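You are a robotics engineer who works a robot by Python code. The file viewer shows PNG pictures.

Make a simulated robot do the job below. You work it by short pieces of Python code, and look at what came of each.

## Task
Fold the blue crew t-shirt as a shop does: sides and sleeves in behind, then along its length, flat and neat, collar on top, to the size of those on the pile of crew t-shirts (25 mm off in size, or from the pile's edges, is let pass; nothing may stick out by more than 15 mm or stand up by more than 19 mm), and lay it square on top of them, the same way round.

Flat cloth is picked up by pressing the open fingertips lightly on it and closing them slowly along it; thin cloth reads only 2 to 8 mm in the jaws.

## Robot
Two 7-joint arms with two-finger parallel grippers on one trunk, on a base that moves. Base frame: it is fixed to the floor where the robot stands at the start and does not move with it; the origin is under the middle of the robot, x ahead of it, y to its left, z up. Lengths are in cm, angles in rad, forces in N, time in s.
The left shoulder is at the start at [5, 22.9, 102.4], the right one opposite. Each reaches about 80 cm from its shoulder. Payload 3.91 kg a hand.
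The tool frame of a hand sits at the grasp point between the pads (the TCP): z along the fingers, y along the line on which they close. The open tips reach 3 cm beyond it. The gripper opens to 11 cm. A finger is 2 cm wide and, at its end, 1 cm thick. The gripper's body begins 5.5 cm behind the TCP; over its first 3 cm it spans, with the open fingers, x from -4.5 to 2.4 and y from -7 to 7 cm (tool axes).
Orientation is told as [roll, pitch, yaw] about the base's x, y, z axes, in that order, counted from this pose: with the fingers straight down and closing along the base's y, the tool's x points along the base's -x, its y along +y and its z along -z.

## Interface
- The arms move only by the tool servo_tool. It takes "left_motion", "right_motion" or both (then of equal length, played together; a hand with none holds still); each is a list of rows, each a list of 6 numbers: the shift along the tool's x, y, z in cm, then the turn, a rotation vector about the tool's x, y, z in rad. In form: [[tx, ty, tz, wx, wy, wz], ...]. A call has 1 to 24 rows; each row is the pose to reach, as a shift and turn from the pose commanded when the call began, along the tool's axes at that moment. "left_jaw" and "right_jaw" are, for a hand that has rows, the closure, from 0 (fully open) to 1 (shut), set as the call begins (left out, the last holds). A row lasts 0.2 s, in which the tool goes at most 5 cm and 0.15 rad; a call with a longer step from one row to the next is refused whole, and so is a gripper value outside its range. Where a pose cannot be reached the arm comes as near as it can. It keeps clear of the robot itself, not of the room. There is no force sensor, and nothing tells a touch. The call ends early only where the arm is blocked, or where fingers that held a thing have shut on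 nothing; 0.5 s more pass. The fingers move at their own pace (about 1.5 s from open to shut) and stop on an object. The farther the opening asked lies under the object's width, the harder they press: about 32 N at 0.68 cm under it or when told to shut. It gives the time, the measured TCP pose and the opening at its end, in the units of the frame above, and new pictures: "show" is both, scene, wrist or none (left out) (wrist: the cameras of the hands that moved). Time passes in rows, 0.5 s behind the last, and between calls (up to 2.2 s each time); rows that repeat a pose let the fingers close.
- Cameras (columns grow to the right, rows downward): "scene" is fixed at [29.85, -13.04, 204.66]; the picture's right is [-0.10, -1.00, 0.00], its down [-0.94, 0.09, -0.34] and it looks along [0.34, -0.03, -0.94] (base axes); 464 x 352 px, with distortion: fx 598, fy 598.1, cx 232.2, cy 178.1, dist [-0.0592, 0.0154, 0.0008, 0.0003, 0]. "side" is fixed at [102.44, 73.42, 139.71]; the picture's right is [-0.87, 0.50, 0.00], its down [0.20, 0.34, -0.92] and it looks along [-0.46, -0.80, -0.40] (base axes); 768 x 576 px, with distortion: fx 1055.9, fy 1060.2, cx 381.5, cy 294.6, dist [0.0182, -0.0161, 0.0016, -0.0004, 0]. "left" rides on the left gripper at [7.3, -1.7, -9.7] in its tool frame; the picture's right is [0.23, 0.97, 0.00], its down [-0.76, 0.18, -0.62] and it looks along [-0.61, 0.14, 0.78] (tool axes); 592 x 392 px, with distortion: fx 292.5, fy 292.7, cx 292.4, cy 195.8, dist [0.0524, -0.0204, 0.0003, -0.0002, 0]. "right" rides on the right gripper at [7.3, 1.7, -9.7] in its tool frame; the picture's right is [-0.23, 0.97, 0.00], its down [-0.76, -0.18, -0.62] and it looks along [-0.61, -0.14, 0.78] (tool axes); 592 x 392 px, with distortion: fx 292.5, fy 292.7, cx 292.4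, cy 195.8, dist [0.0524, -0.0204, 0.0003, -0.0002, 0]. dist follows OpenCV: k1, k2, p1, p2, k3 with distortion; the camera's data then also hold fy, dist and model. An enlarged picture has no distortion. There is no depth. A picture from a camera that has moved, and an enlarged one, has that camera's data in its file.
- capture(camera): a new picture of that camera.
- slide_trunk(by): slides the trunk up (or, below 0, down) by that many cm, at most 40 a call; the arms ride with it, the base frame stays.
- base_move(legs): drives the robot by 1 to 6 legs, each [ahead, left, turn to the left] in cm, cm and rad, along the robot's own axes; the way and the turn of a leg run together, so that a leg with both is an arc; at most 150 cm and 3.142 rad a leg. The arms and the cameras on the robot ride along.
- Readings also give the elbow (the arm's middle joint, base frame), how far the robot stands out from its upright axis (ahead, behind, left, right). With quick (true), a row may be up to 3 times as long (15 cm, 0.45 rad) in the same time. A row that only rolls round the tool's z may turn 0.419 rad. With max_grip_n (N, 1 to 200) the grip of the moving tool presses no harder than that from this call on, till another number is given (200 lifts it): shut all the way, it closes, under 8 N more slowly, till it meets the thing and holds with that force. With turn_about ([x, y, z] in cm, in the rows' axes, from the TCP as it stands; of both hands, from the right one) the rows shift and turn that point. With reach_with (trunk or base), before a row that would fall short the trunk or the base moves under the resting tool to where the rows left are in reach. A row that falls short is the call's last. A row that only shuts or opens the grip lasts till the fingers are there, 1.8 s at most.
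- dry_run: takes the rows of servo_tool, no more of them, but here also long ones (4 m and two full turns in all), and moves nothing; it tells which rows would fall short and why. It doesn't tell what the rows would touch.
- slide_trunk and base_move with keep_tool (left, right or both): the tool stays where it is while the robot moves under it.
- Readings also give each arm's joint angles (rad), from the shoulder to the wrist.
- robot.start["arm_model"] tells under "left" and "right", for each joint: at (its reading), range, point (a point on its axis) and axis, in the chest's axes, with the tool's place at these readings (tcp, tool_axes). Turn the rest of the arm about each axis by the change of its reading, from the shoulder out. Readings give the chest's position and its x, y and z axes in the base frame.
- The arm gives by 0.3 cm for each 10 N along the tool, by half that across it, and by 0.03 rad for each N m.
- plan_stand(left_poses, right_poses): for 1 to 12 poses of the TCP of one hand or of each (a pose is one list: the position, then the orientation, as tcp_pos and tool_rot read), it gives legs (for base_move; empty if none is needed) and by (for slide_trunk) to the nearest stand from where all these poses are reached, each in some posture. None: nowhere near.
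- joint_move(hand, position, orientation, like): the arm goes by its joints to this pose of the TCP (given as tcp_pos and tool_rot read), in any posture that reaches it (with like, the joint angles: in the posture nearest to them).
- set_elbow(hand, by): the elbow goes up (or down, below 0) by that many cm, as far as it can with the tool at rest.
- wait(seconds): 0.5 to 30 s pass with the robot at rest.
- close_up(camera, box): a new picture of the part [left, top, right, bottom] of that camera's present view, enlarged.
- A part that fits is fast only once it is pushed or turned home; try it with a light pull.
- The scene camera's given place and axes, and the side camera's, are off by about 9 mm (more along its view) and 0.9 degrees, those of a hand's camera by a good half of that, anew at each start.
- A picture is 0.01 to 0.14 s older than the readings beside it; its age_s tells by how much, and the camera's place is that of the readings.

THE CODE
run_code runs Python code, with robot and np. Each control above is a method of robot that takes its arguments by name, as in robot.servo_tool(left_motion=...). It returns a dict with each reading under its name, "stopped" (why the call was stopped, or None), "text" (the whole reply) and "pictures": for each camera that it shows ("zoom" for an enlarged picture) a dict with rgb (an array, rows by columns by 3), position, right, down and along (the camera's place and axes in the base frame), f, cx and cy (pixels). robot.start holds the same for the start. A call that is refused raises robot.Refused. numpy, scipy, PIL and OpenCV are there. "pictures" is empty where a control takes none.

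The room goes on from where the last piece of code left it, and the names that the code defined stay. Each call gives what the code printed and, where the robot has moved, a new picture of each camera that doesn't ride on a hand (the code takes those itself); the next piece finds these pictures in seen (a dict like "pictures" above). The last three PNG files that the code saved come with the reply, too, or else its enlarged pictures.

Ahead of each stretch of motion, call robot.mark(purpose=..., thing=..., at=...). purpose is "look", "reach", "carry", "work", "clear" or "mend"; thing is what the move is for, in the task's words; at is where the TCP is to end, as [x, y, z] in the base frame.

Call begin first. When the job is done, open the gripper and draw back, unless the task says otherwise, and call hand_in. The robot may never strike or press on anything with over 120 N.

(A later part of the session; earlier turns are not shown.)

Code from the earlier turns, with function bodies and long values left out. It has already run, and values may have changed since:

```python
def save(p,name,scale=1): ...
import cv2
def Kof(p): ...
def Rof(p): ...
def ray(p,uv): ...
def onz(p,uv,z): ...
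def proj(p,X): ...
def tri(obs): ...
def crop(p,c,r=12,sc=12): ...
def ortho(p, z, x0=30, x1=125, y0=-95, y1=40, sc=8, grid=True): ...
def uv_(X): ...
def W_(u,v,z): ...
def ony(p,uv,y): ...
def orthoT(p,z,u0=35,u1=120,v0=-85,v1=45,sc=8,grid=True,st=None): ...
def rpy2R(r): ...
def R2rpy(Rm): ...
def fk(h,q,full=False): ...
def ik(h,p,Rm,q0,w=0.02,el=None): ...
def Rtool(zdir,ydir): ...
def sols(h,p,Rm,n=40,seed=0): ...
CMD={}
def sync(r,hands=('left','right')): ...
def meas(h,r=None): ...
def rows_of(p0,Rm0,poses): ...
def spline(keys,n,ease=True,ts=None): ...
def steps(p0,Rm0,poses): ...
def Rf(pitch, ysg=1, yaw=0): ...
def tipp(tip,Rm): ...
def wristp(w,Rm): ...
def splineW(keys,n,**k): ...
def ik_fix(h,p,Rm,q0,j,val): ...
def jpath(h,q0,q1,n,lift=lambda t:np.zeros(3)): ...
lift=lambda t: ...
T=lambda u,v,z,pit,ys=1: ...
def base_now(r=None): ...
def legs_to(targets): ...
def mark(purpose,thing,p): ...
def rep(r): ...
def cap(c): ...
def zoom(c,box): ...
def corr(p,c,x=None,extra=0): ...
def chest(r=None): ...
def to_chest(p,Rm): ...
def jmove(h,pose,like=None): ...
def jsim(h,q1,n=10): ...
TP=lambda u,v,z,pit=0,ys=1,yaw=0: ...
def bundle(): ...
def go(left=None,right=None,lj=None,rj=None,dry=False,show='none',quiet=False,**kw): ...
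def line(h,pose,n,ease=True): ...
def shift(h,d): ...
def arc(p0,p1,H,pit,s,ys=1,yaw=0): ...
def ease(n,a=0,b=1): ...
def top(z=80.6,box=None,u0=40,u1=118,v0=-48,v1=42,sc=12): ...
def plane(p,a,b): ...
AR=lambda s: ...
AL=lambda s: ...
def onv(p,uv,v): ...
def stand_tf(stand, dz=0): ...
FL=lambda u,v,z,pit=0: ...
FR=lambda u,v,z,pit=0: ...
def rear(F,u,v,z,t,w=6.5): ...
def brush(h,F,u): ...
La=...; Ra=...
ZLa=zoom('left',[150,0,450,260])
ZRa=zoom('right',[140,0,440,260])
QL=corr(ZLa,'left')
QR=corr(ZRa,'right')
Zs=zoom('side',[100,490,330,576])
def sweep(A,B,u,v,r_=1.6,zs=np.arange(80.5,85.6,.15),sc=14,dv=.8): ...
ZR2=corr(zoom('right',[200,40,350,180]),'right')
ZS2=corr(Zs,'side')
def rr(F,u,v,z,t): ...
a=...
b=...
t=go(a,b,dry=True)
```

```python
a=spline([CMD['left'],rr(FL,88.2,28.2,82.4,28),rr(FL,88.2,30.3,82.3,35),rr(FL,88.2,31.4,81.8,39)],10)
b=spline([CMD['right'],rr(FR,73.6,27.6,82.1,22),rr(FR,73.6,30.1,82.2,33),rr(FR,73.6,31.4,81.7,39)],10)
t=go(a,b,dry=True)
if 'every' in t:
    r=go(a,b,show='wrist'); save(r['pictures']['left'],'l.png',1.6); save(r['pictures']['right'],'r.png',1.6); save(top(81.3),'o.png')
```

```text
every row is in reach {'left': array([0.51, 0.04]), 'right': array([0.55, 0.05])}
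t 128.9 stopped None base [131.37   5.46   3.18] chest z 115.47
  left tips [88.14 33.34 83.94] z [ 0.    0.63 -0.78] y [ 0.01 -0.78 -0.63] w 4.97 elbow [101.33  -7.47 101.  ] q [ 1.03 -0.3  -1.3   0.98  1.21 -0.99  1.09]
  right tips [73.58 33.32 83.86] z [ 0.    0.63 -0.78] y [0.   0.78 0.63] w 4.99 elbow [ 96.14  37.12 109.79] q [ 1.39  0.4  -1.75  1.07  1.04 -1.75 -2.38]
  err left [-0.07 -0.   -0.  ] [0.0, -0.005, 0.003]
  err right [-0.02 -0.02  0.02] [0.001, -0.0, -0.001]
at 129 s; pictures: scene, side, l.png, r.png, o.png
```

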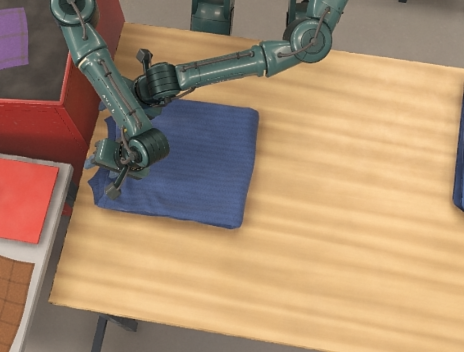

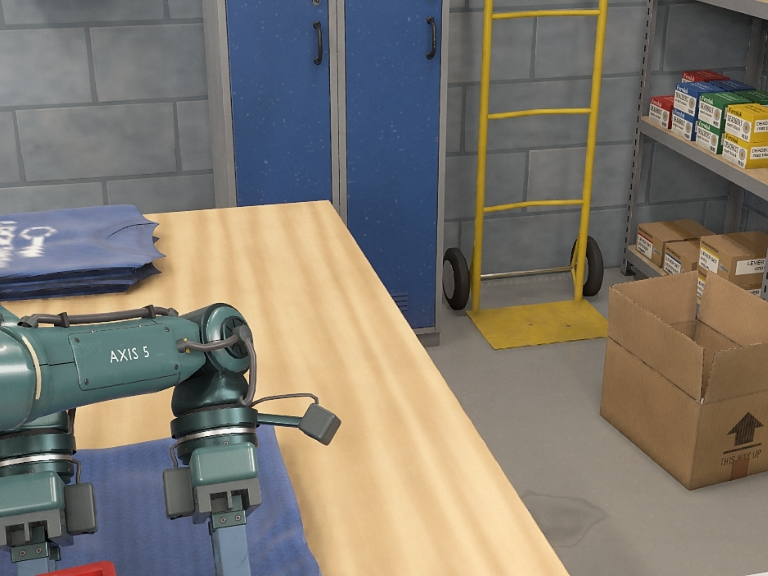

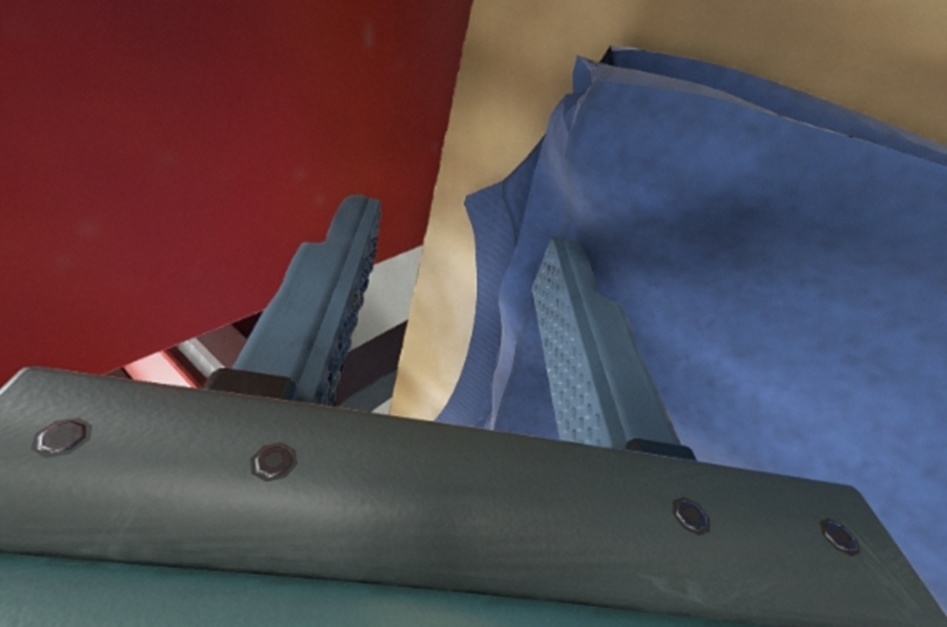

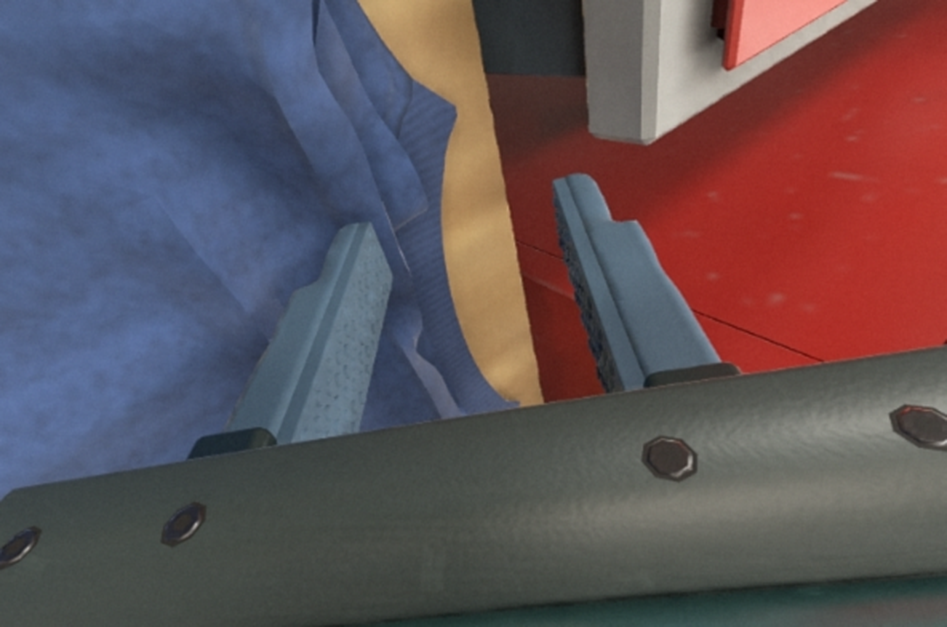

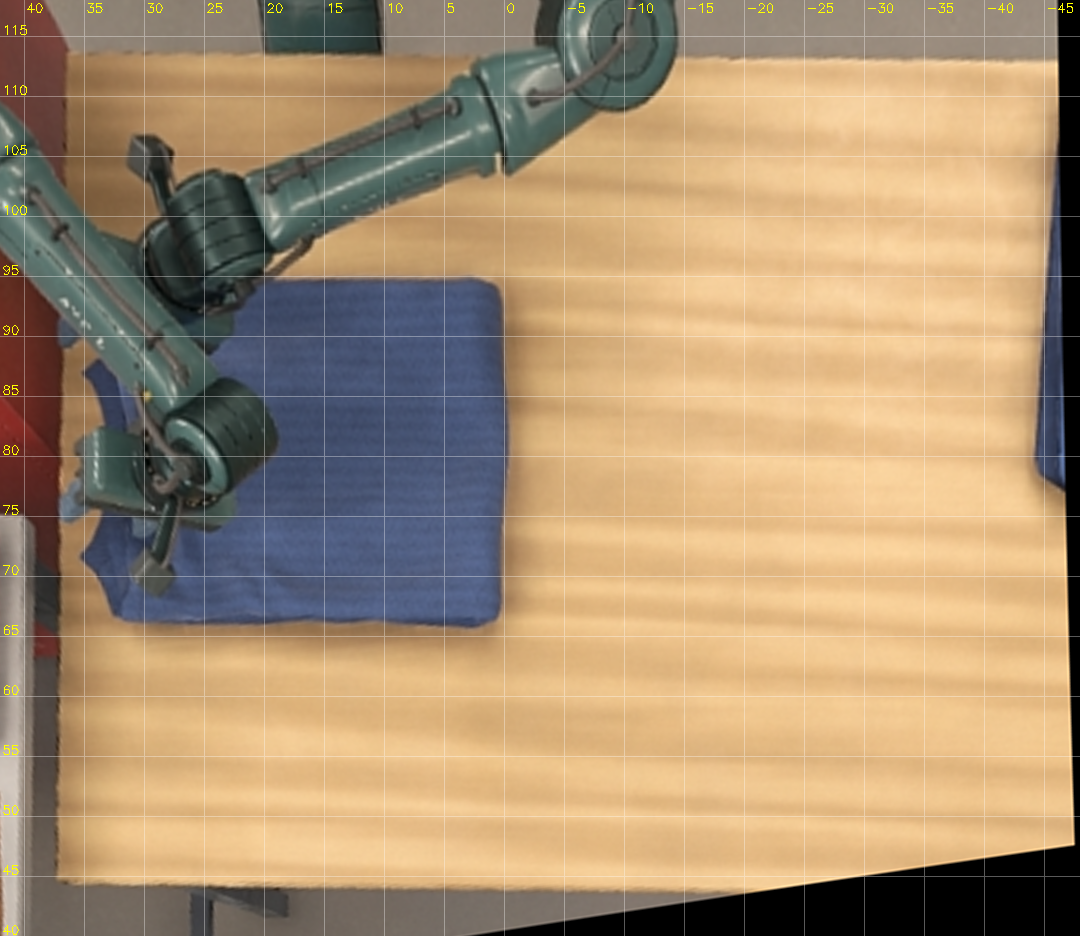

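```python
mark('reach','folded end of the blue crew t-shirt',[80,0,88])
a=spline([CMD['left'],FL(88.3,32.8,88,36),FL(89.5,24,91.5,22),FL(90,17,91,15)],12); b=spline([CMD['right'],FR(73.4,32.8,88,36),FR(71.5,24,91.5,22),FR(71,17,91,15)],12)
t=go(a,b,dry=True)
if 'every' in t:
    r=go(a,b,lj=6,rj=6,show='wrist',quiet=True); Lb=r['pictures']['left'];Rb=r['pictures']['right']
    u,v,h=base_now(); r=robot.base_move(legs=legs_to([(u,v-20,h)])); sync(r); rep(r)
    Lc=cap('left');Rc=cap('right'); save(Lc,'l.png',1.6); save(Rc,'r.png',1.6); save(zoom('scene',[70,80,280,240]),'z.png',2.4)
```

```text
every row is in reach {'left': array([2.35, 0.05]), 'right': array([2.38, 0.05])}
  err left [0.01 0.01 0.03] [0.0, -0.004, 0.004]
  err right [-0.02 -0.05  0.02] [0.0, 0.002, -0.003]
t 134.1 stopped None base [130.96 -14.58   3.17] chest z 115.46
  left tips [90.01 -2.7  91.03] z [ 0.    0.26 -0.97] y [-0.   -0.97 -0.26] w 5.98 elbow [ 97.01 -37.01 106.1 ] q [ 1.25  0.01 -1.3   1.51  1.28 -1.54  1.39]
  right tips [71.05 -2.6  90.99] z [ 0.    0.26 -0.97] y [0.01 0.97 0.26] w 6.01 elbow [ 94.56  10.39 112.8 ] q [ 1.48  0.17 -1.49  0.88  1.27 -1.74 -2.41]
at 134 s; pictures: scene, side, l.png, r.png, z.png
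```

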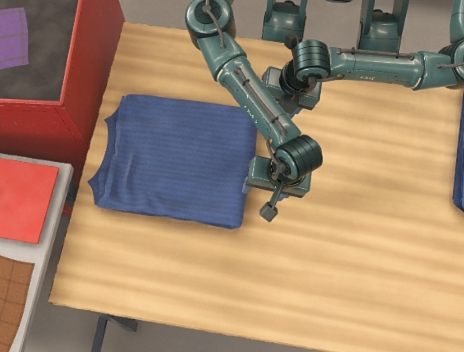

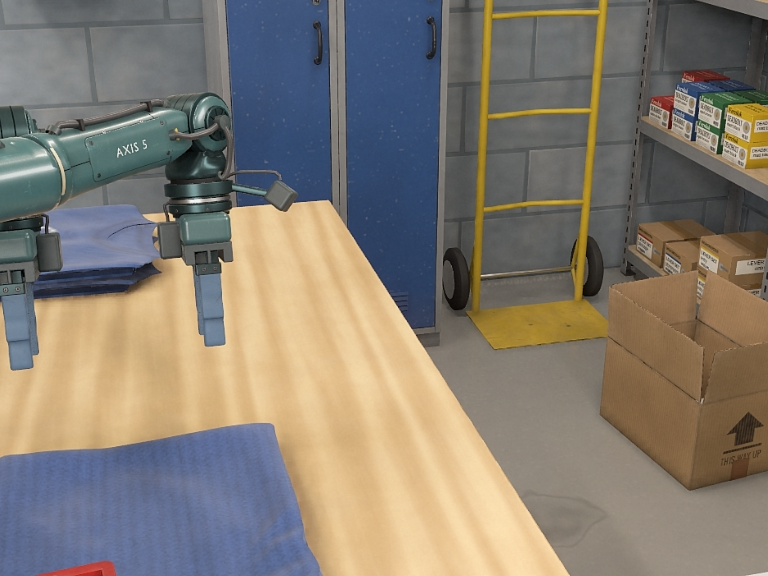

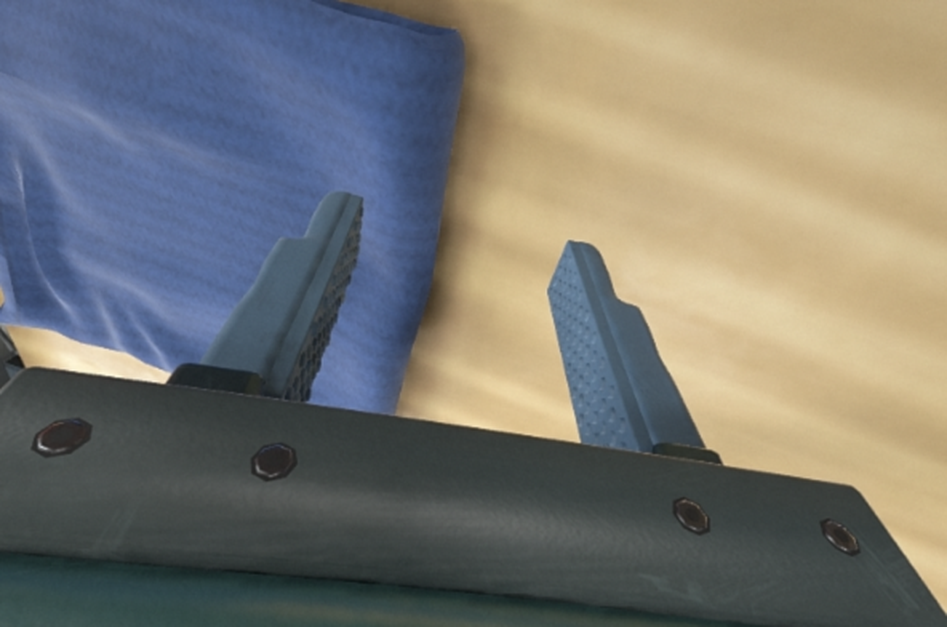

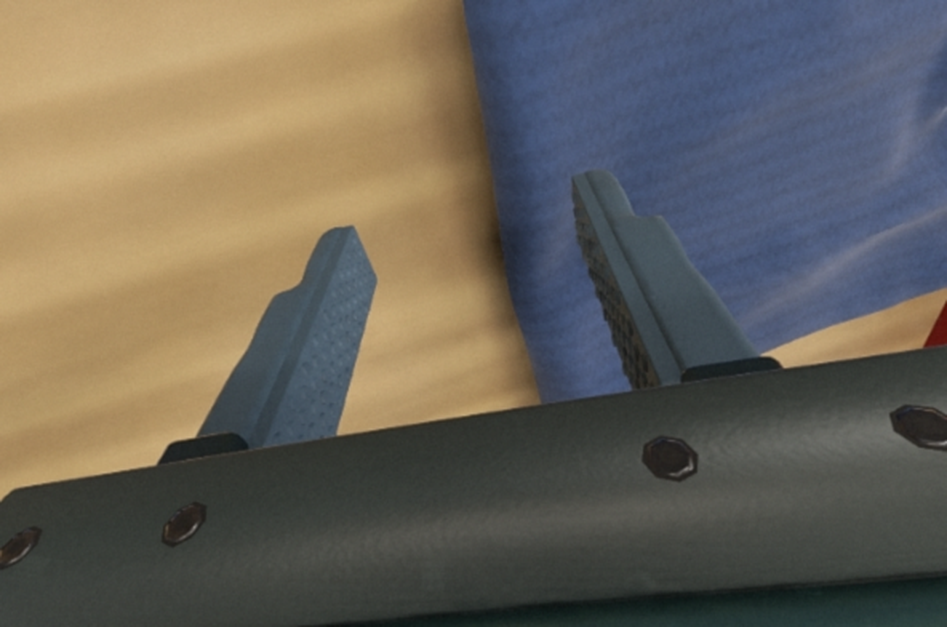

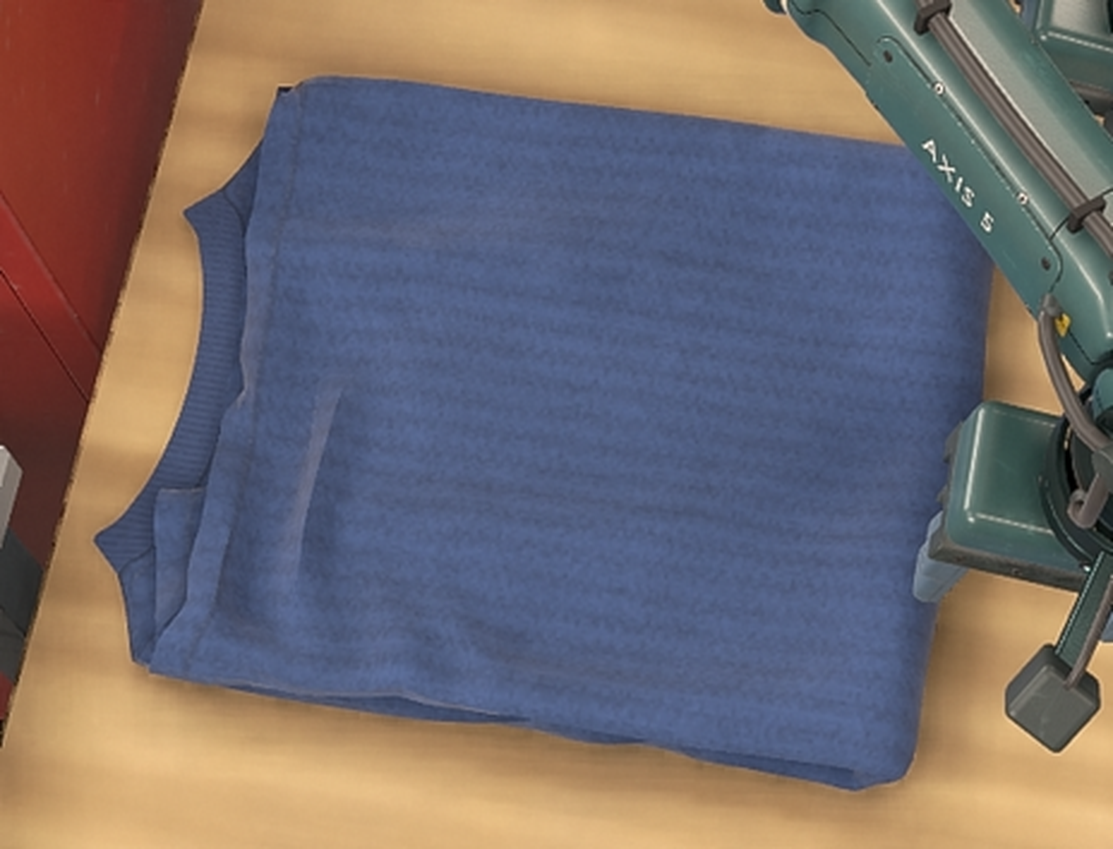

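```python
Zs=zoom('side',[0,400,330,576]); save(Zs,'z1.png',1.4); Q=corr(Zs,'side')
Zl=zoom('left',[170,0,330,100]); save(Zl,'z2.png',1.8)
QL=corr(Lc,'left');QR=corr(Rc,'right')
for z in (81,82): print(z,'L nose',[uv_(onz(QL,np.array(q)/1.6,z))[:2] for q in [(464,50),(452,150),(438,250),(420,330),(397,412)]],'R nose',[uv_(onz(QR,np.array(q)/1.6,z))[:2] for q in [(463,2),(485,130),(503,260),(540,400)]])
Qs=corr(cap('side'),'side')
for v in (1.5,2.5): print(v,[onv(Qs,q,v)[[0,2]] for q in [(268,423),(240,424),(190,432),(120,445),(60,450),(5,457)]])
```

```text
81 L nose [array([93.46,  0.92]), array([89.14,  0.57]), array([83.43,  0.2 ]), array([77.26,  0.25]), array([68.72,  0.65])] R nose [array([66.75,  1.04]), array([71.82,  0.83]), array([79.07,  0.26]), array([91.78,  0.55])]
82 L nose [array([93.62,  0.69]), array([89.49,  0.35]), array([84.04, -0.  ]), array([78.14,  0.05]), array([69.96,  0.43])] R nose [array([66.64,  0.81]), array([71.48,  0.6 ]), array([78.41,  0.05]), array([90.55,  0.33])]
1.5 [array([66.65, 83.66]), array([69.55, 84.02]), array([74.68, 83.93]), array([81.7, 83.6]), array([87.46, 84.02]), array([92.64, 84.13])]
2.5 [array([66.78, 84.25]), array([69.65, 84.61]), array([74.73, 84.52]), array([81.67, 84.19]), array([87.38, 84.61]), array([92.5 , 84.72])]
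at 134 s; pictures: z1.png, z2.png
```

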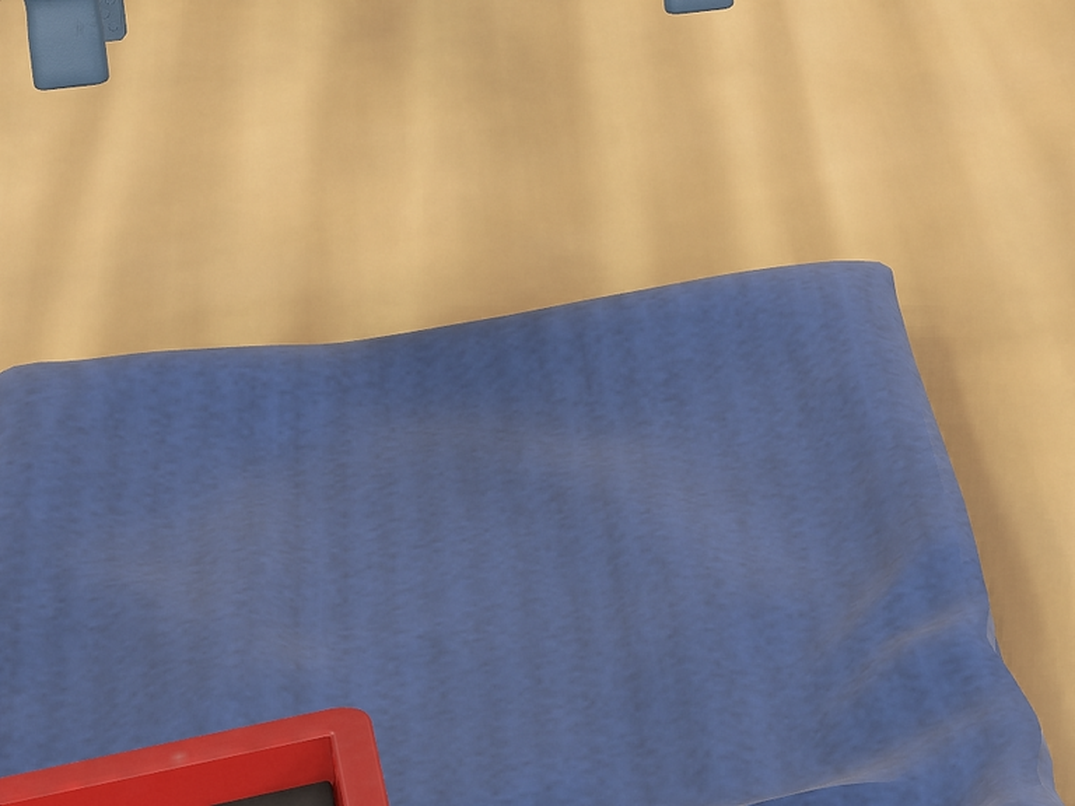

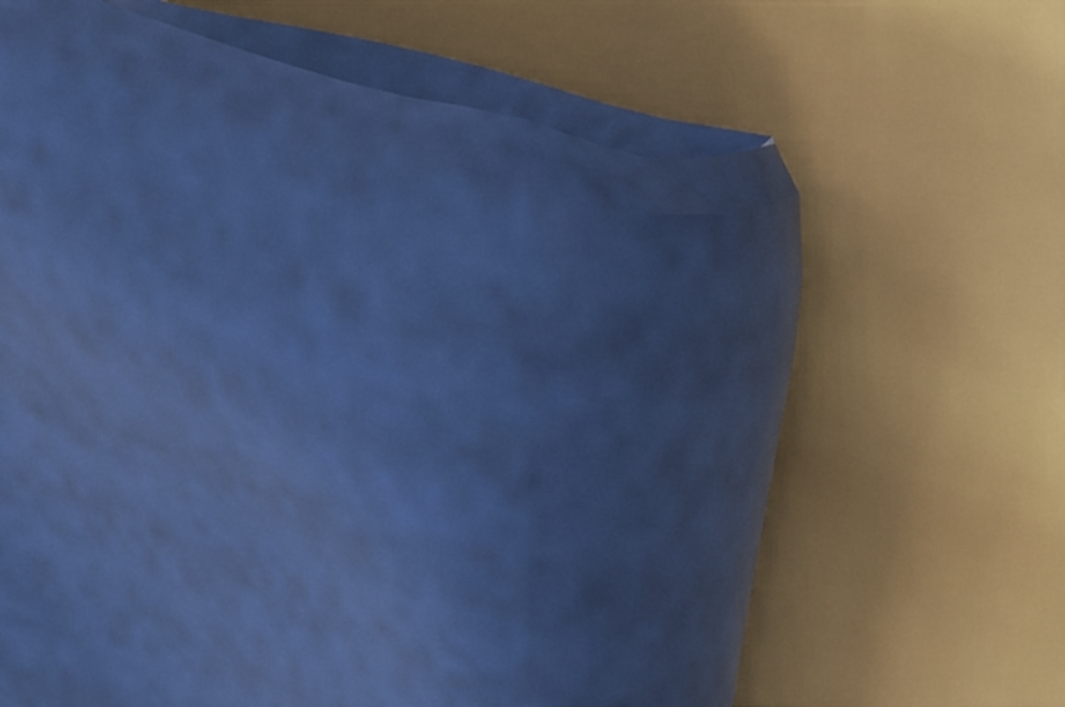

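```python
u,v,h=base_now(); S2=(u,v-10,h); tf=stand_tf(S2)
def grasp_path(F,h_,u,v1,z,tf=lambda P:P):
    return spline([CMD[h_],tf(rear(F,u,-6,84.5,40,6)),tf(rear(F,u,-2,z+.25,50,6)),tf(rear(F,u,v1,z,50,6))],14,ts=[0,.45,.75,1])
a=grasp_path(FL,'left',89.6,1.0,80.85,tf); b=grasp_path(FR,'right',71.6,1.2,80.75,tf)
a2=[tf(rear(FL,89.6,1,80.85,50,1.2)),tf(FL(89.6,3,90,35)),tf(FL(89.6,4,100,20)),tf(FL(90.6,4,110,5))]
b2=[tf(rear(FR,71.6,1.2,80.75,50,1.2)),tf(FR(71.6,3.2,90,35)),tf(FR(71.6,4.2,100,20)),tf(FR(72.6,4.2,110,5))]
t=go(a+a2,b+b2,dry=True)
```

```text
left hand would fall short: row 17, 18 (row 17: joint 2 at its end (1 is at the shoulder); short by 3.5 cm and 0.087 rad; no clear posture reaches the last pose from here; it does with the base 0.0 cm ahead and -20.0 to the left; with reach_with the robot looks for a place from which the rows are in reach) {'left': array([10.5 ,  0.26]), 'right': array([10.5 ,  0.26])}
at 134 s; pictures: scene, side
```

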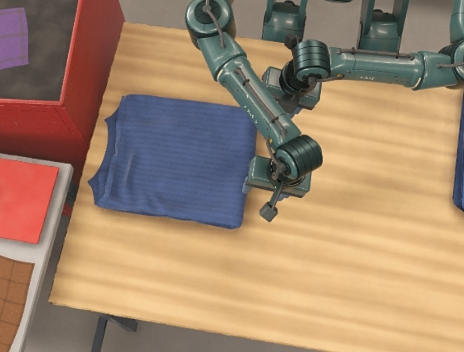

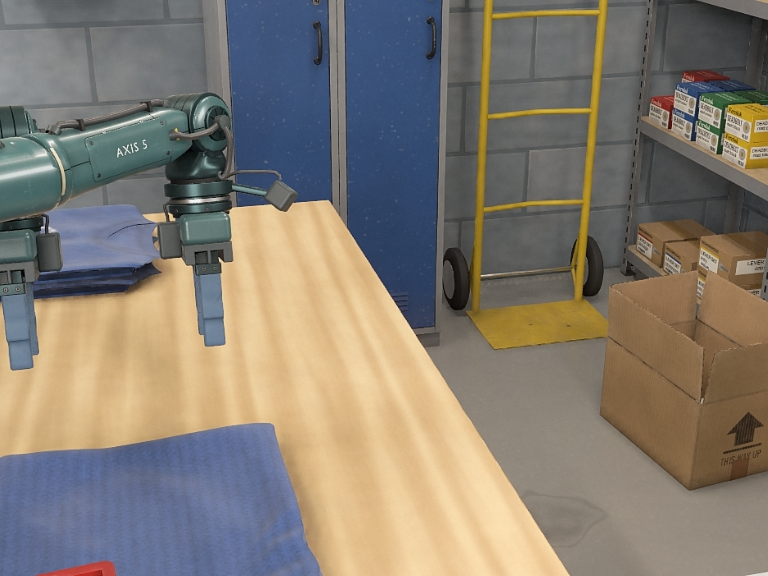

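```python
r=robot.base_move(legs=legs_to([S2])); sync(r); rep(r)
a=grasp_path(FL,'left',89.6,1.0,80.95); b=grasp_path(FR,'right',71.6,1.2,80.85)
t=go(a,b,dry=True)
if 'every' in t:
    r=go(a,b,show='wrist'); save(r['pictures']['left'],'l.png',1.6); save(r['pictures']['right'],'r.png',1.6); save(zoom('side',[0,330,330,520]),'z.png',1.4)
```

```text
t 135.5 stopped None base [131.08 -24.85   3.17] chest z 115.43
  left tips [ 90.04 -13.07  91.04] z [ 0.    0.26 -0.97] y [-0.   -0.97 -0.26] w 5.98 elbow [ 97.15 -47.22 106.1 ] q [ 1.25  0.01 -1.3   1.51  1.28 -1.54  1.39]
  right tips [ 71.07 -13.    91.  ] z [ 0.    0.26 -0.97] y [0.01 0.97 0.26] w 6.01 elbow [ 94.53   0.12 112.77] q [ 1.48  0.17 -1.49  0.88  1.27 -1.74 -2.41]
every row is in reach {'left': array([1.65, 0.08]), 'right': array([1.64, 0.08])}
t 138.7 stopped None base [131.08 -24.85   3.17] chest z 115.48
  left tips [89.63  3.07 83.19] z [ 0.    0.76 -0.65] y [-0.   -0.65 -0.76] w 5.98 elbow [102.76 -40.74  97.09] q [ 0.89 -0.2  -1.26  1.13  1.2  -0.85  1.01]
  right tips [71.65  3.23 83.15] z [ 0.    0.76 -0.65] y [0.   0.65 0.76] w 6.01 elbow [ 95.47   1.21 107.99] q [ 1.34  0.2  -1.82  0.78  0.94 -1.76 -2.45]
  err left [ 0.03  0.16 -0.05] [-0.006, 0.002, -0.003]
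  err right [0.04 0.1  0.01] [-0.004, -0.002, -0.003]
at 139 s; pictures: scene, side, l.png, r.png, z.png
```

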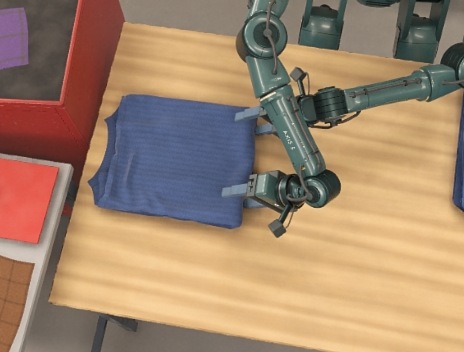

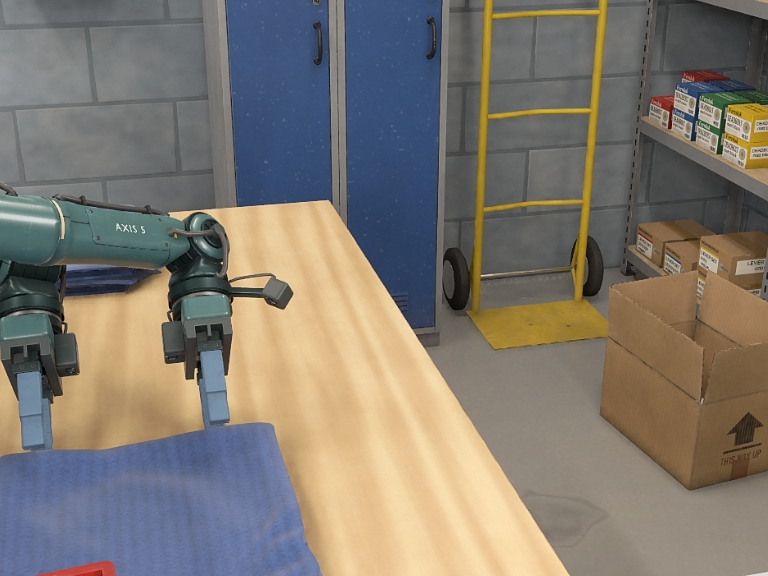

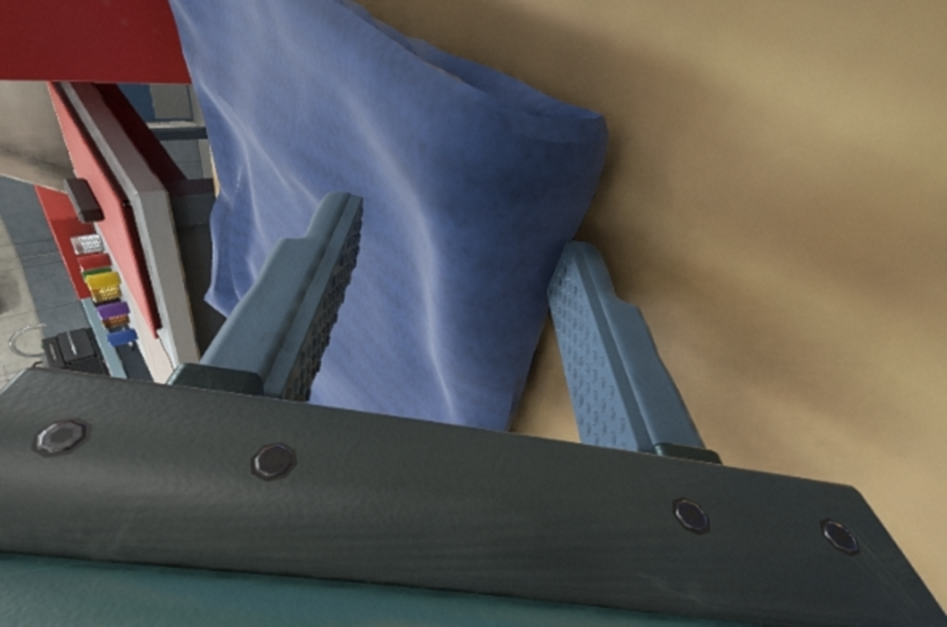

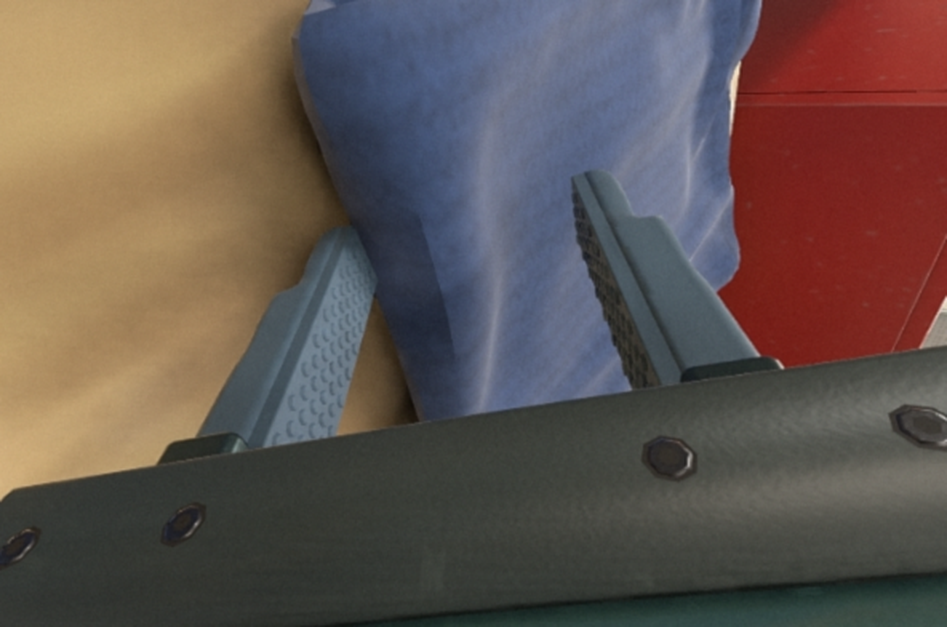

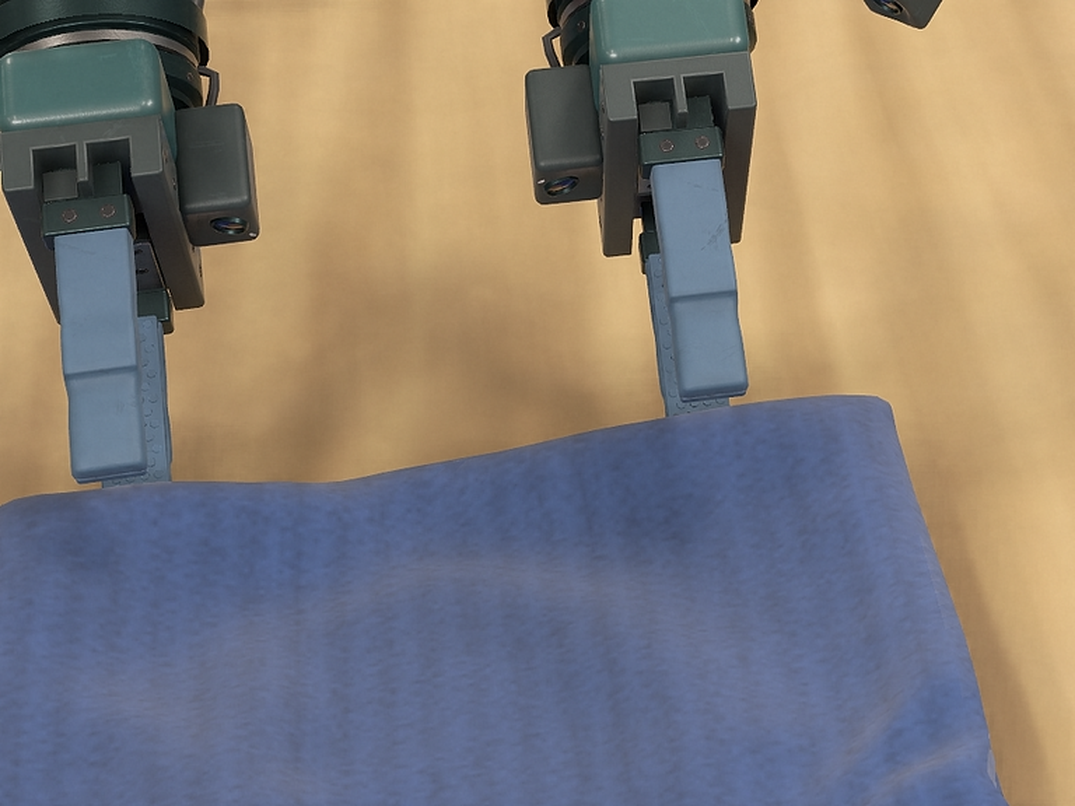

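```python
a=spline([CMD['left'],rear(FL,89.6,1.1,80.65,50,6),rear(FL,89.6,2.2,80.65,50,6)],5,ts=[0,.3,1])
b=spline([CMD['right'],rear(FR,71.6,1.3,80.55,50,6),rear(FR,71.6,2.3,80.55,50,6)],5,ts=[0,.3,1])
r=go(a,b,show='wrist'); save(r['pictures']['left'],'l.png',1.6); save(r['pictures']['right'],'r.png',1.6); save(zoom('side',[0,330,330,520]),'z.png',1.4)
```

```text
t 140.0 stopped None base [131.08 -24.86   3.17] chest z 115.49
  left tips [89.59  3.99 83.15] z [ 0.    0.76 -0.65] y [-0.   -0.65 -0.76] w 5.98 elbow [102.85 -39.56  97.49] q [ 0.9  -0.24 -1.26  1.07  1.2  -0.84  1.  ]
  right tips [71.64  3.96 83.03] z [-0.    0.76 -0.65] y [0.   0.65 0.76] w 5.98 elbow [ 95.6    1.87 108.01] q [ 1.34  0.22 -1.82  0.79  0.93 -1.75 -2.45]
  err left [-0.01 -0.11  0.22] [-0.011, 0.002, -0.003]
  err right [ 0.05 -0.26  0.19] [-0.007, 0.002, 0.002]
at 140 s; pictures: scene, side, l.png, r.png, z.png
```

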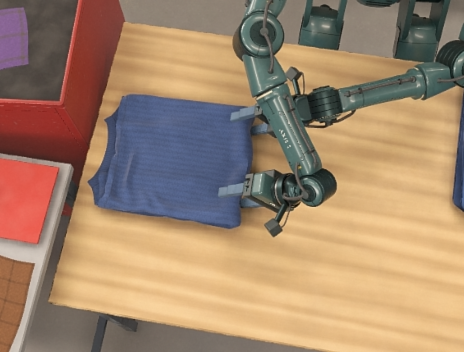

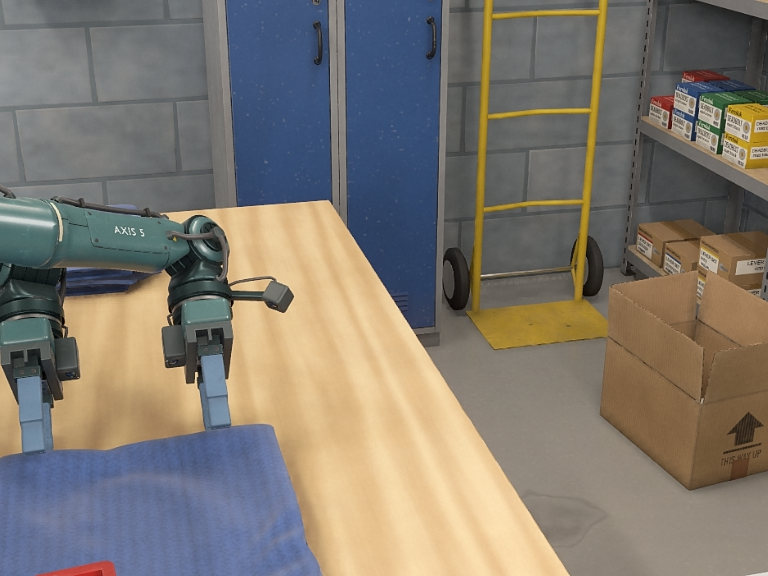

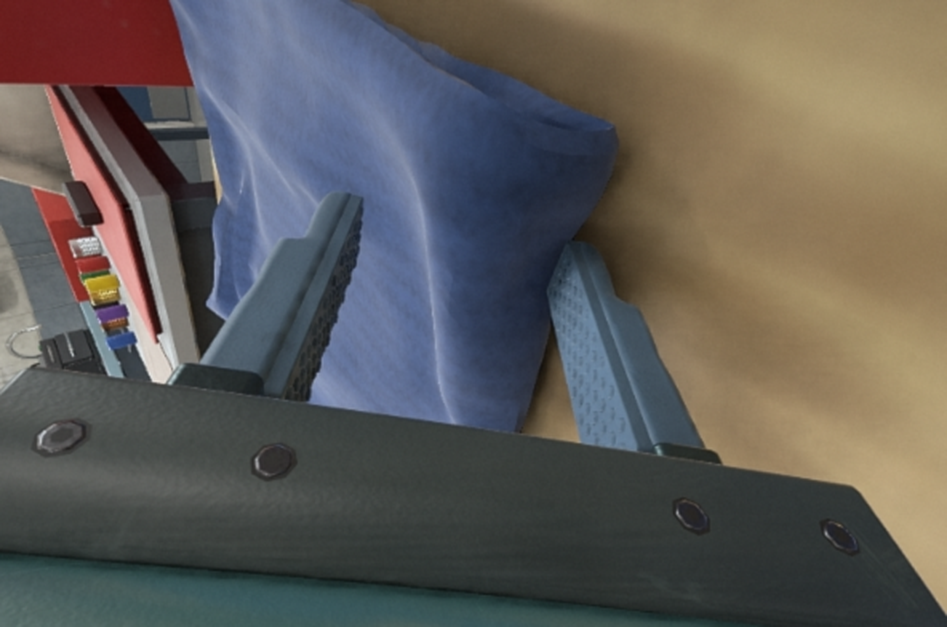

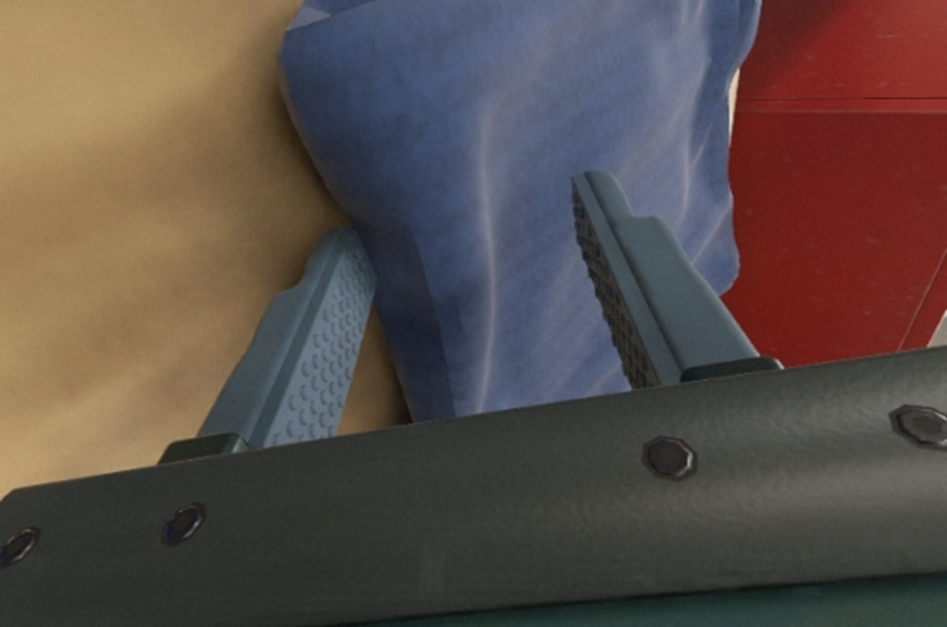

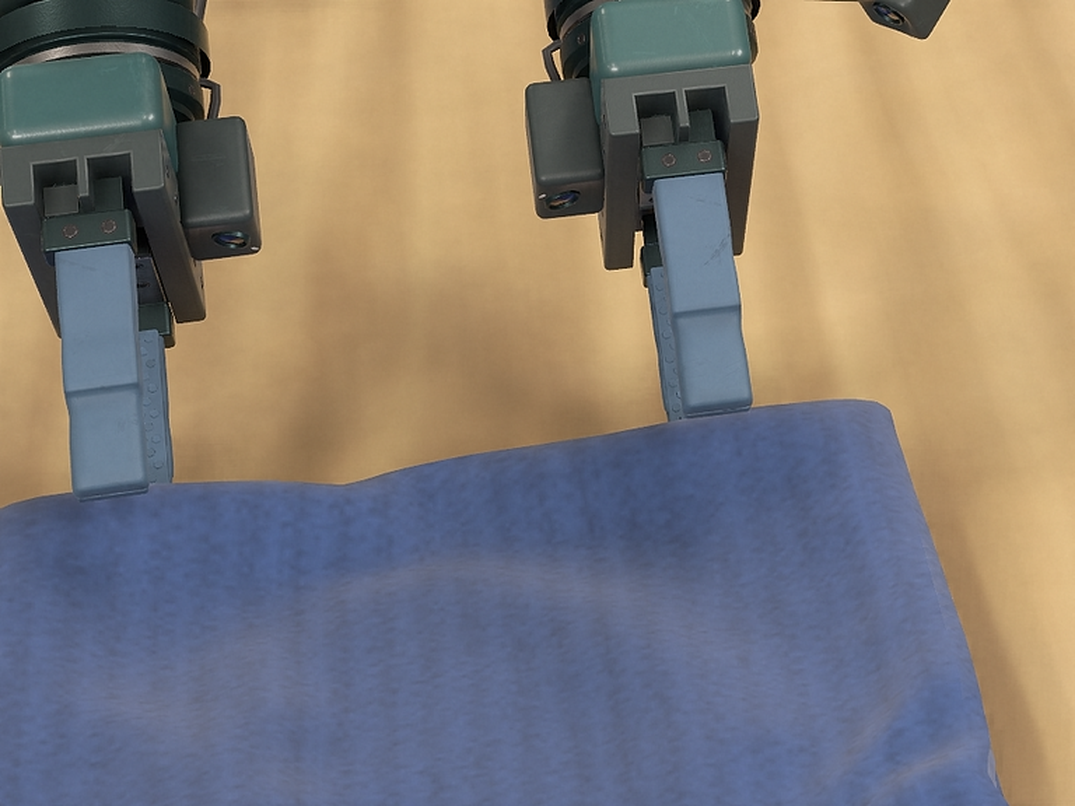

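```python
for w in (4.5,3.1):
    r=go([rear(FL,89.6,2.1,80.85,50,w)]*2,[rear(FR,71.6,2.15,80.72,50,w)]*2,lj=w,rj=w,quiet=True); print(r['left_width'],r['right_width'])
save(cap('left'),'l.png',1.6); save(cap('right'),'r.png',1.6); save(zoom('side',[0,330,330,520]),'z.png',1.4)
```

```text
err left [0.   0.06 0.01] [-0.004, -0.002, -0.003]
  err right [0.06 0.05 0.01] [-0.005, -0.002, 0.002]
4.47 4.47
  err left [ 0.06  0.08 -0.01] [-0.001, -0.002, -0.005]
  err right [ 0.07  0.09 -0.02] [0.002, -0.002, -0.001]
2.99 3.02
at 142 s; pictures: scene, side, l.png, r.png, z.png
```

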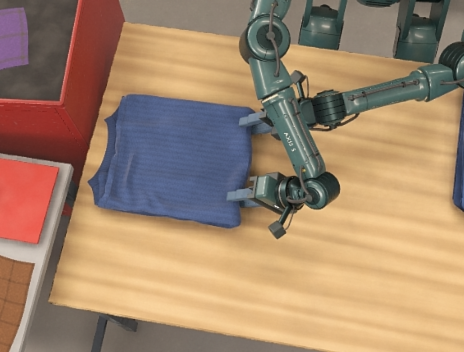

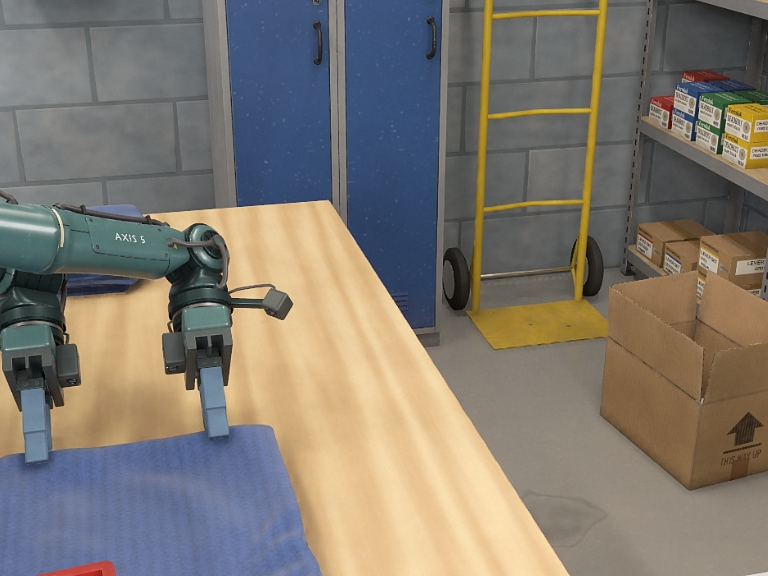

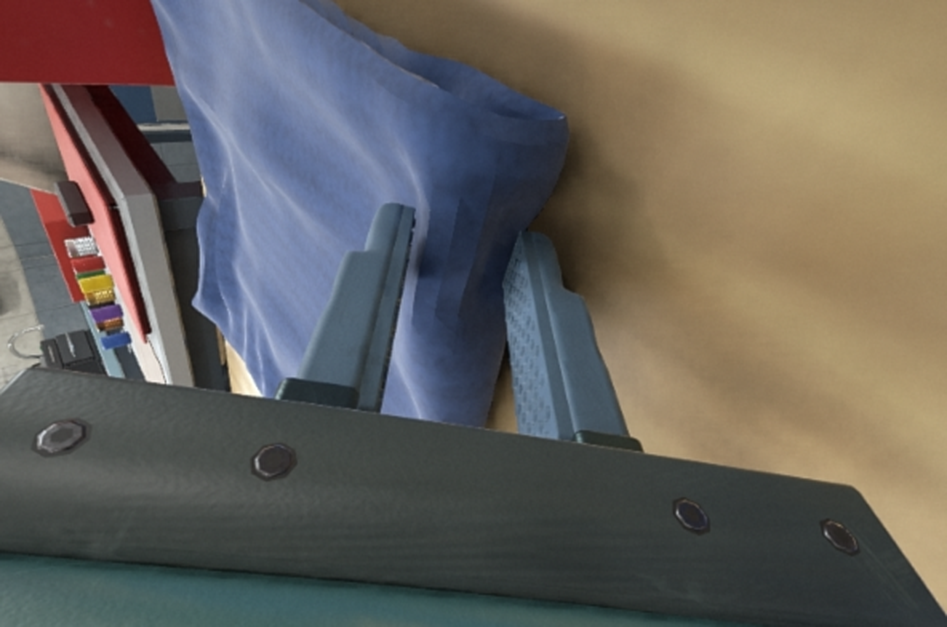

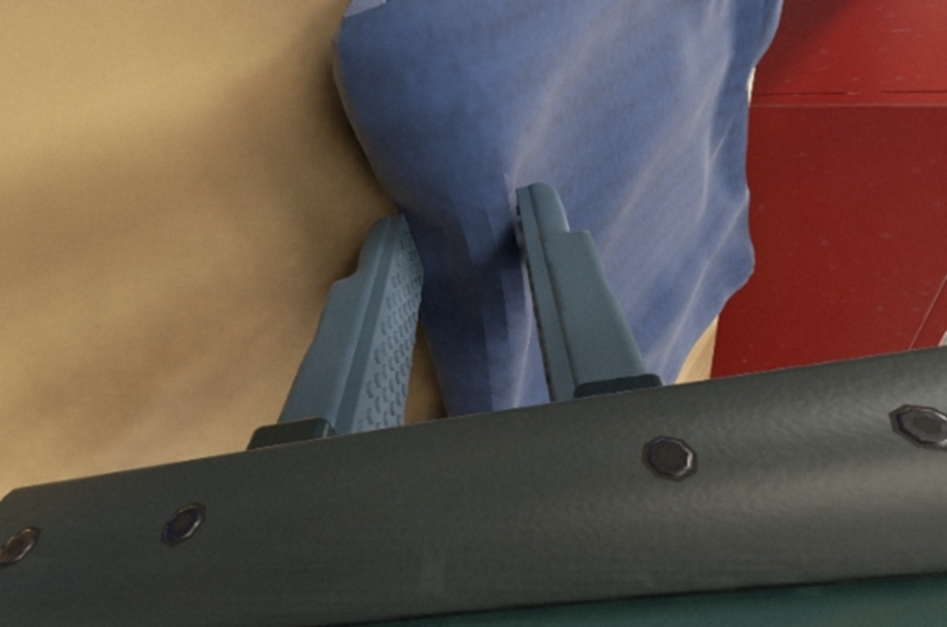

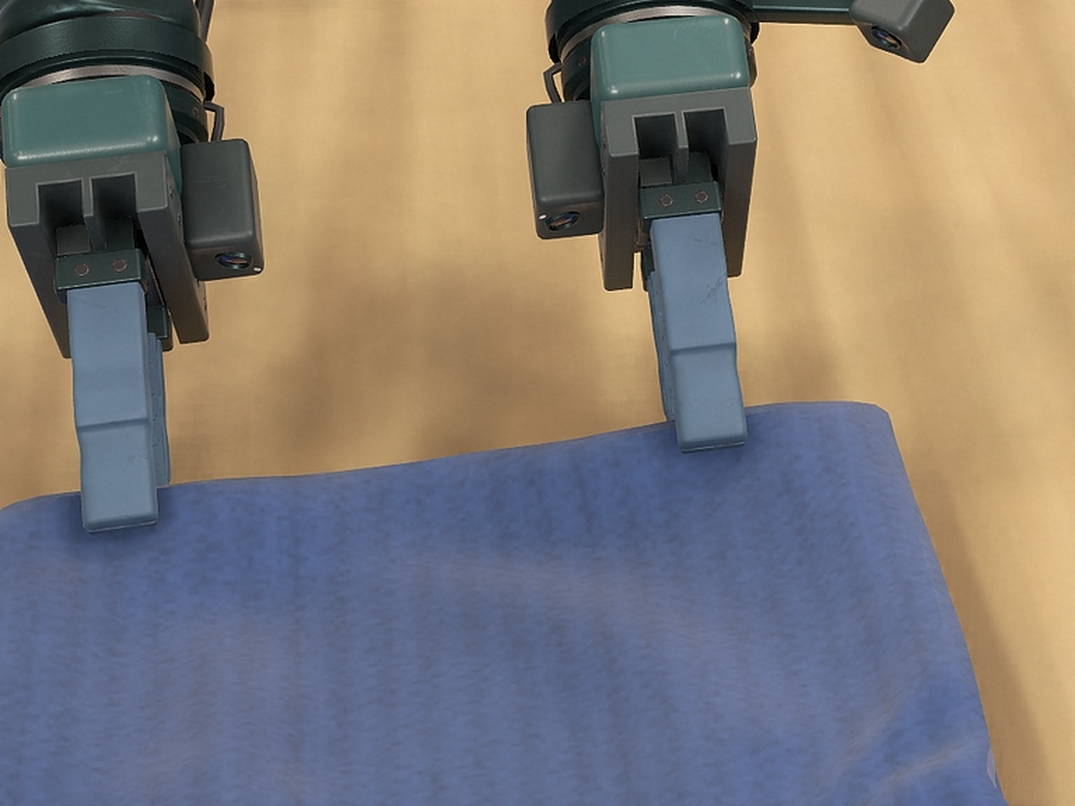

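```python
r=go([rear(FL,89.6,2.15,80.83,47,2.0)]*2,[rear(FR,71.6,2.2,80.7,47,2.0)]*2,lj=2.0,rj=2.0,quiet=True); print(r['left_width'],r['right_width'])
r=go([rear(FL,89.6,2.2,80.9,46,1.0)]*3,[rear(FR,71.6,2.25,80.78,46,1.0)]*3,lj=0,rj=0,max_grip_n=25,show='wrist')
save(zoom('left',[200,40,400,270]),'l.png',1.6); save(zoom('right',[190,20,390,270]),'r.png',1.6); save(zoom('side',[0,330,330,520]),'z.png',1.4)
```

```text
err left [-0.03  0.08  0.02] [-0.002, -0.002, 0.001]
  err right [ 0.08  0.05 -0.01] [-0.003, 0.004, -0.002]
2.0 1.79
t 143.9 stopped None base [131.08 -24.85   3.17] chest z 115.5
  left tips [89.61  2.62 81.4 ] z [-0.01  0.72 -0.69] y [-0.   -0.69 -0.72] w 0.86 elbow [102.86 -40.3   97.21] q [ 0.89 -0.21 -1.28  1.09  1.16 -0.87  1.03]
  right tips [71.65  2.75 81.22] z [ 0.    0.72 -0.69] y [0.   0.69 0.72] w 0.73 elbow [ 95.69   1.29 107.2 ] q [ 1.31  0.2  -1.78  0.76  0.95 -1.71 -2.45]
  err left [0.03 0.06 0.13] [0.005, 0.005, 0.003]
  err right [0.05 0.16 0.08] [0.0, 0.002, -0.003]
at 144 s; pictures: scene, side, l.png, r.png, z.png
```

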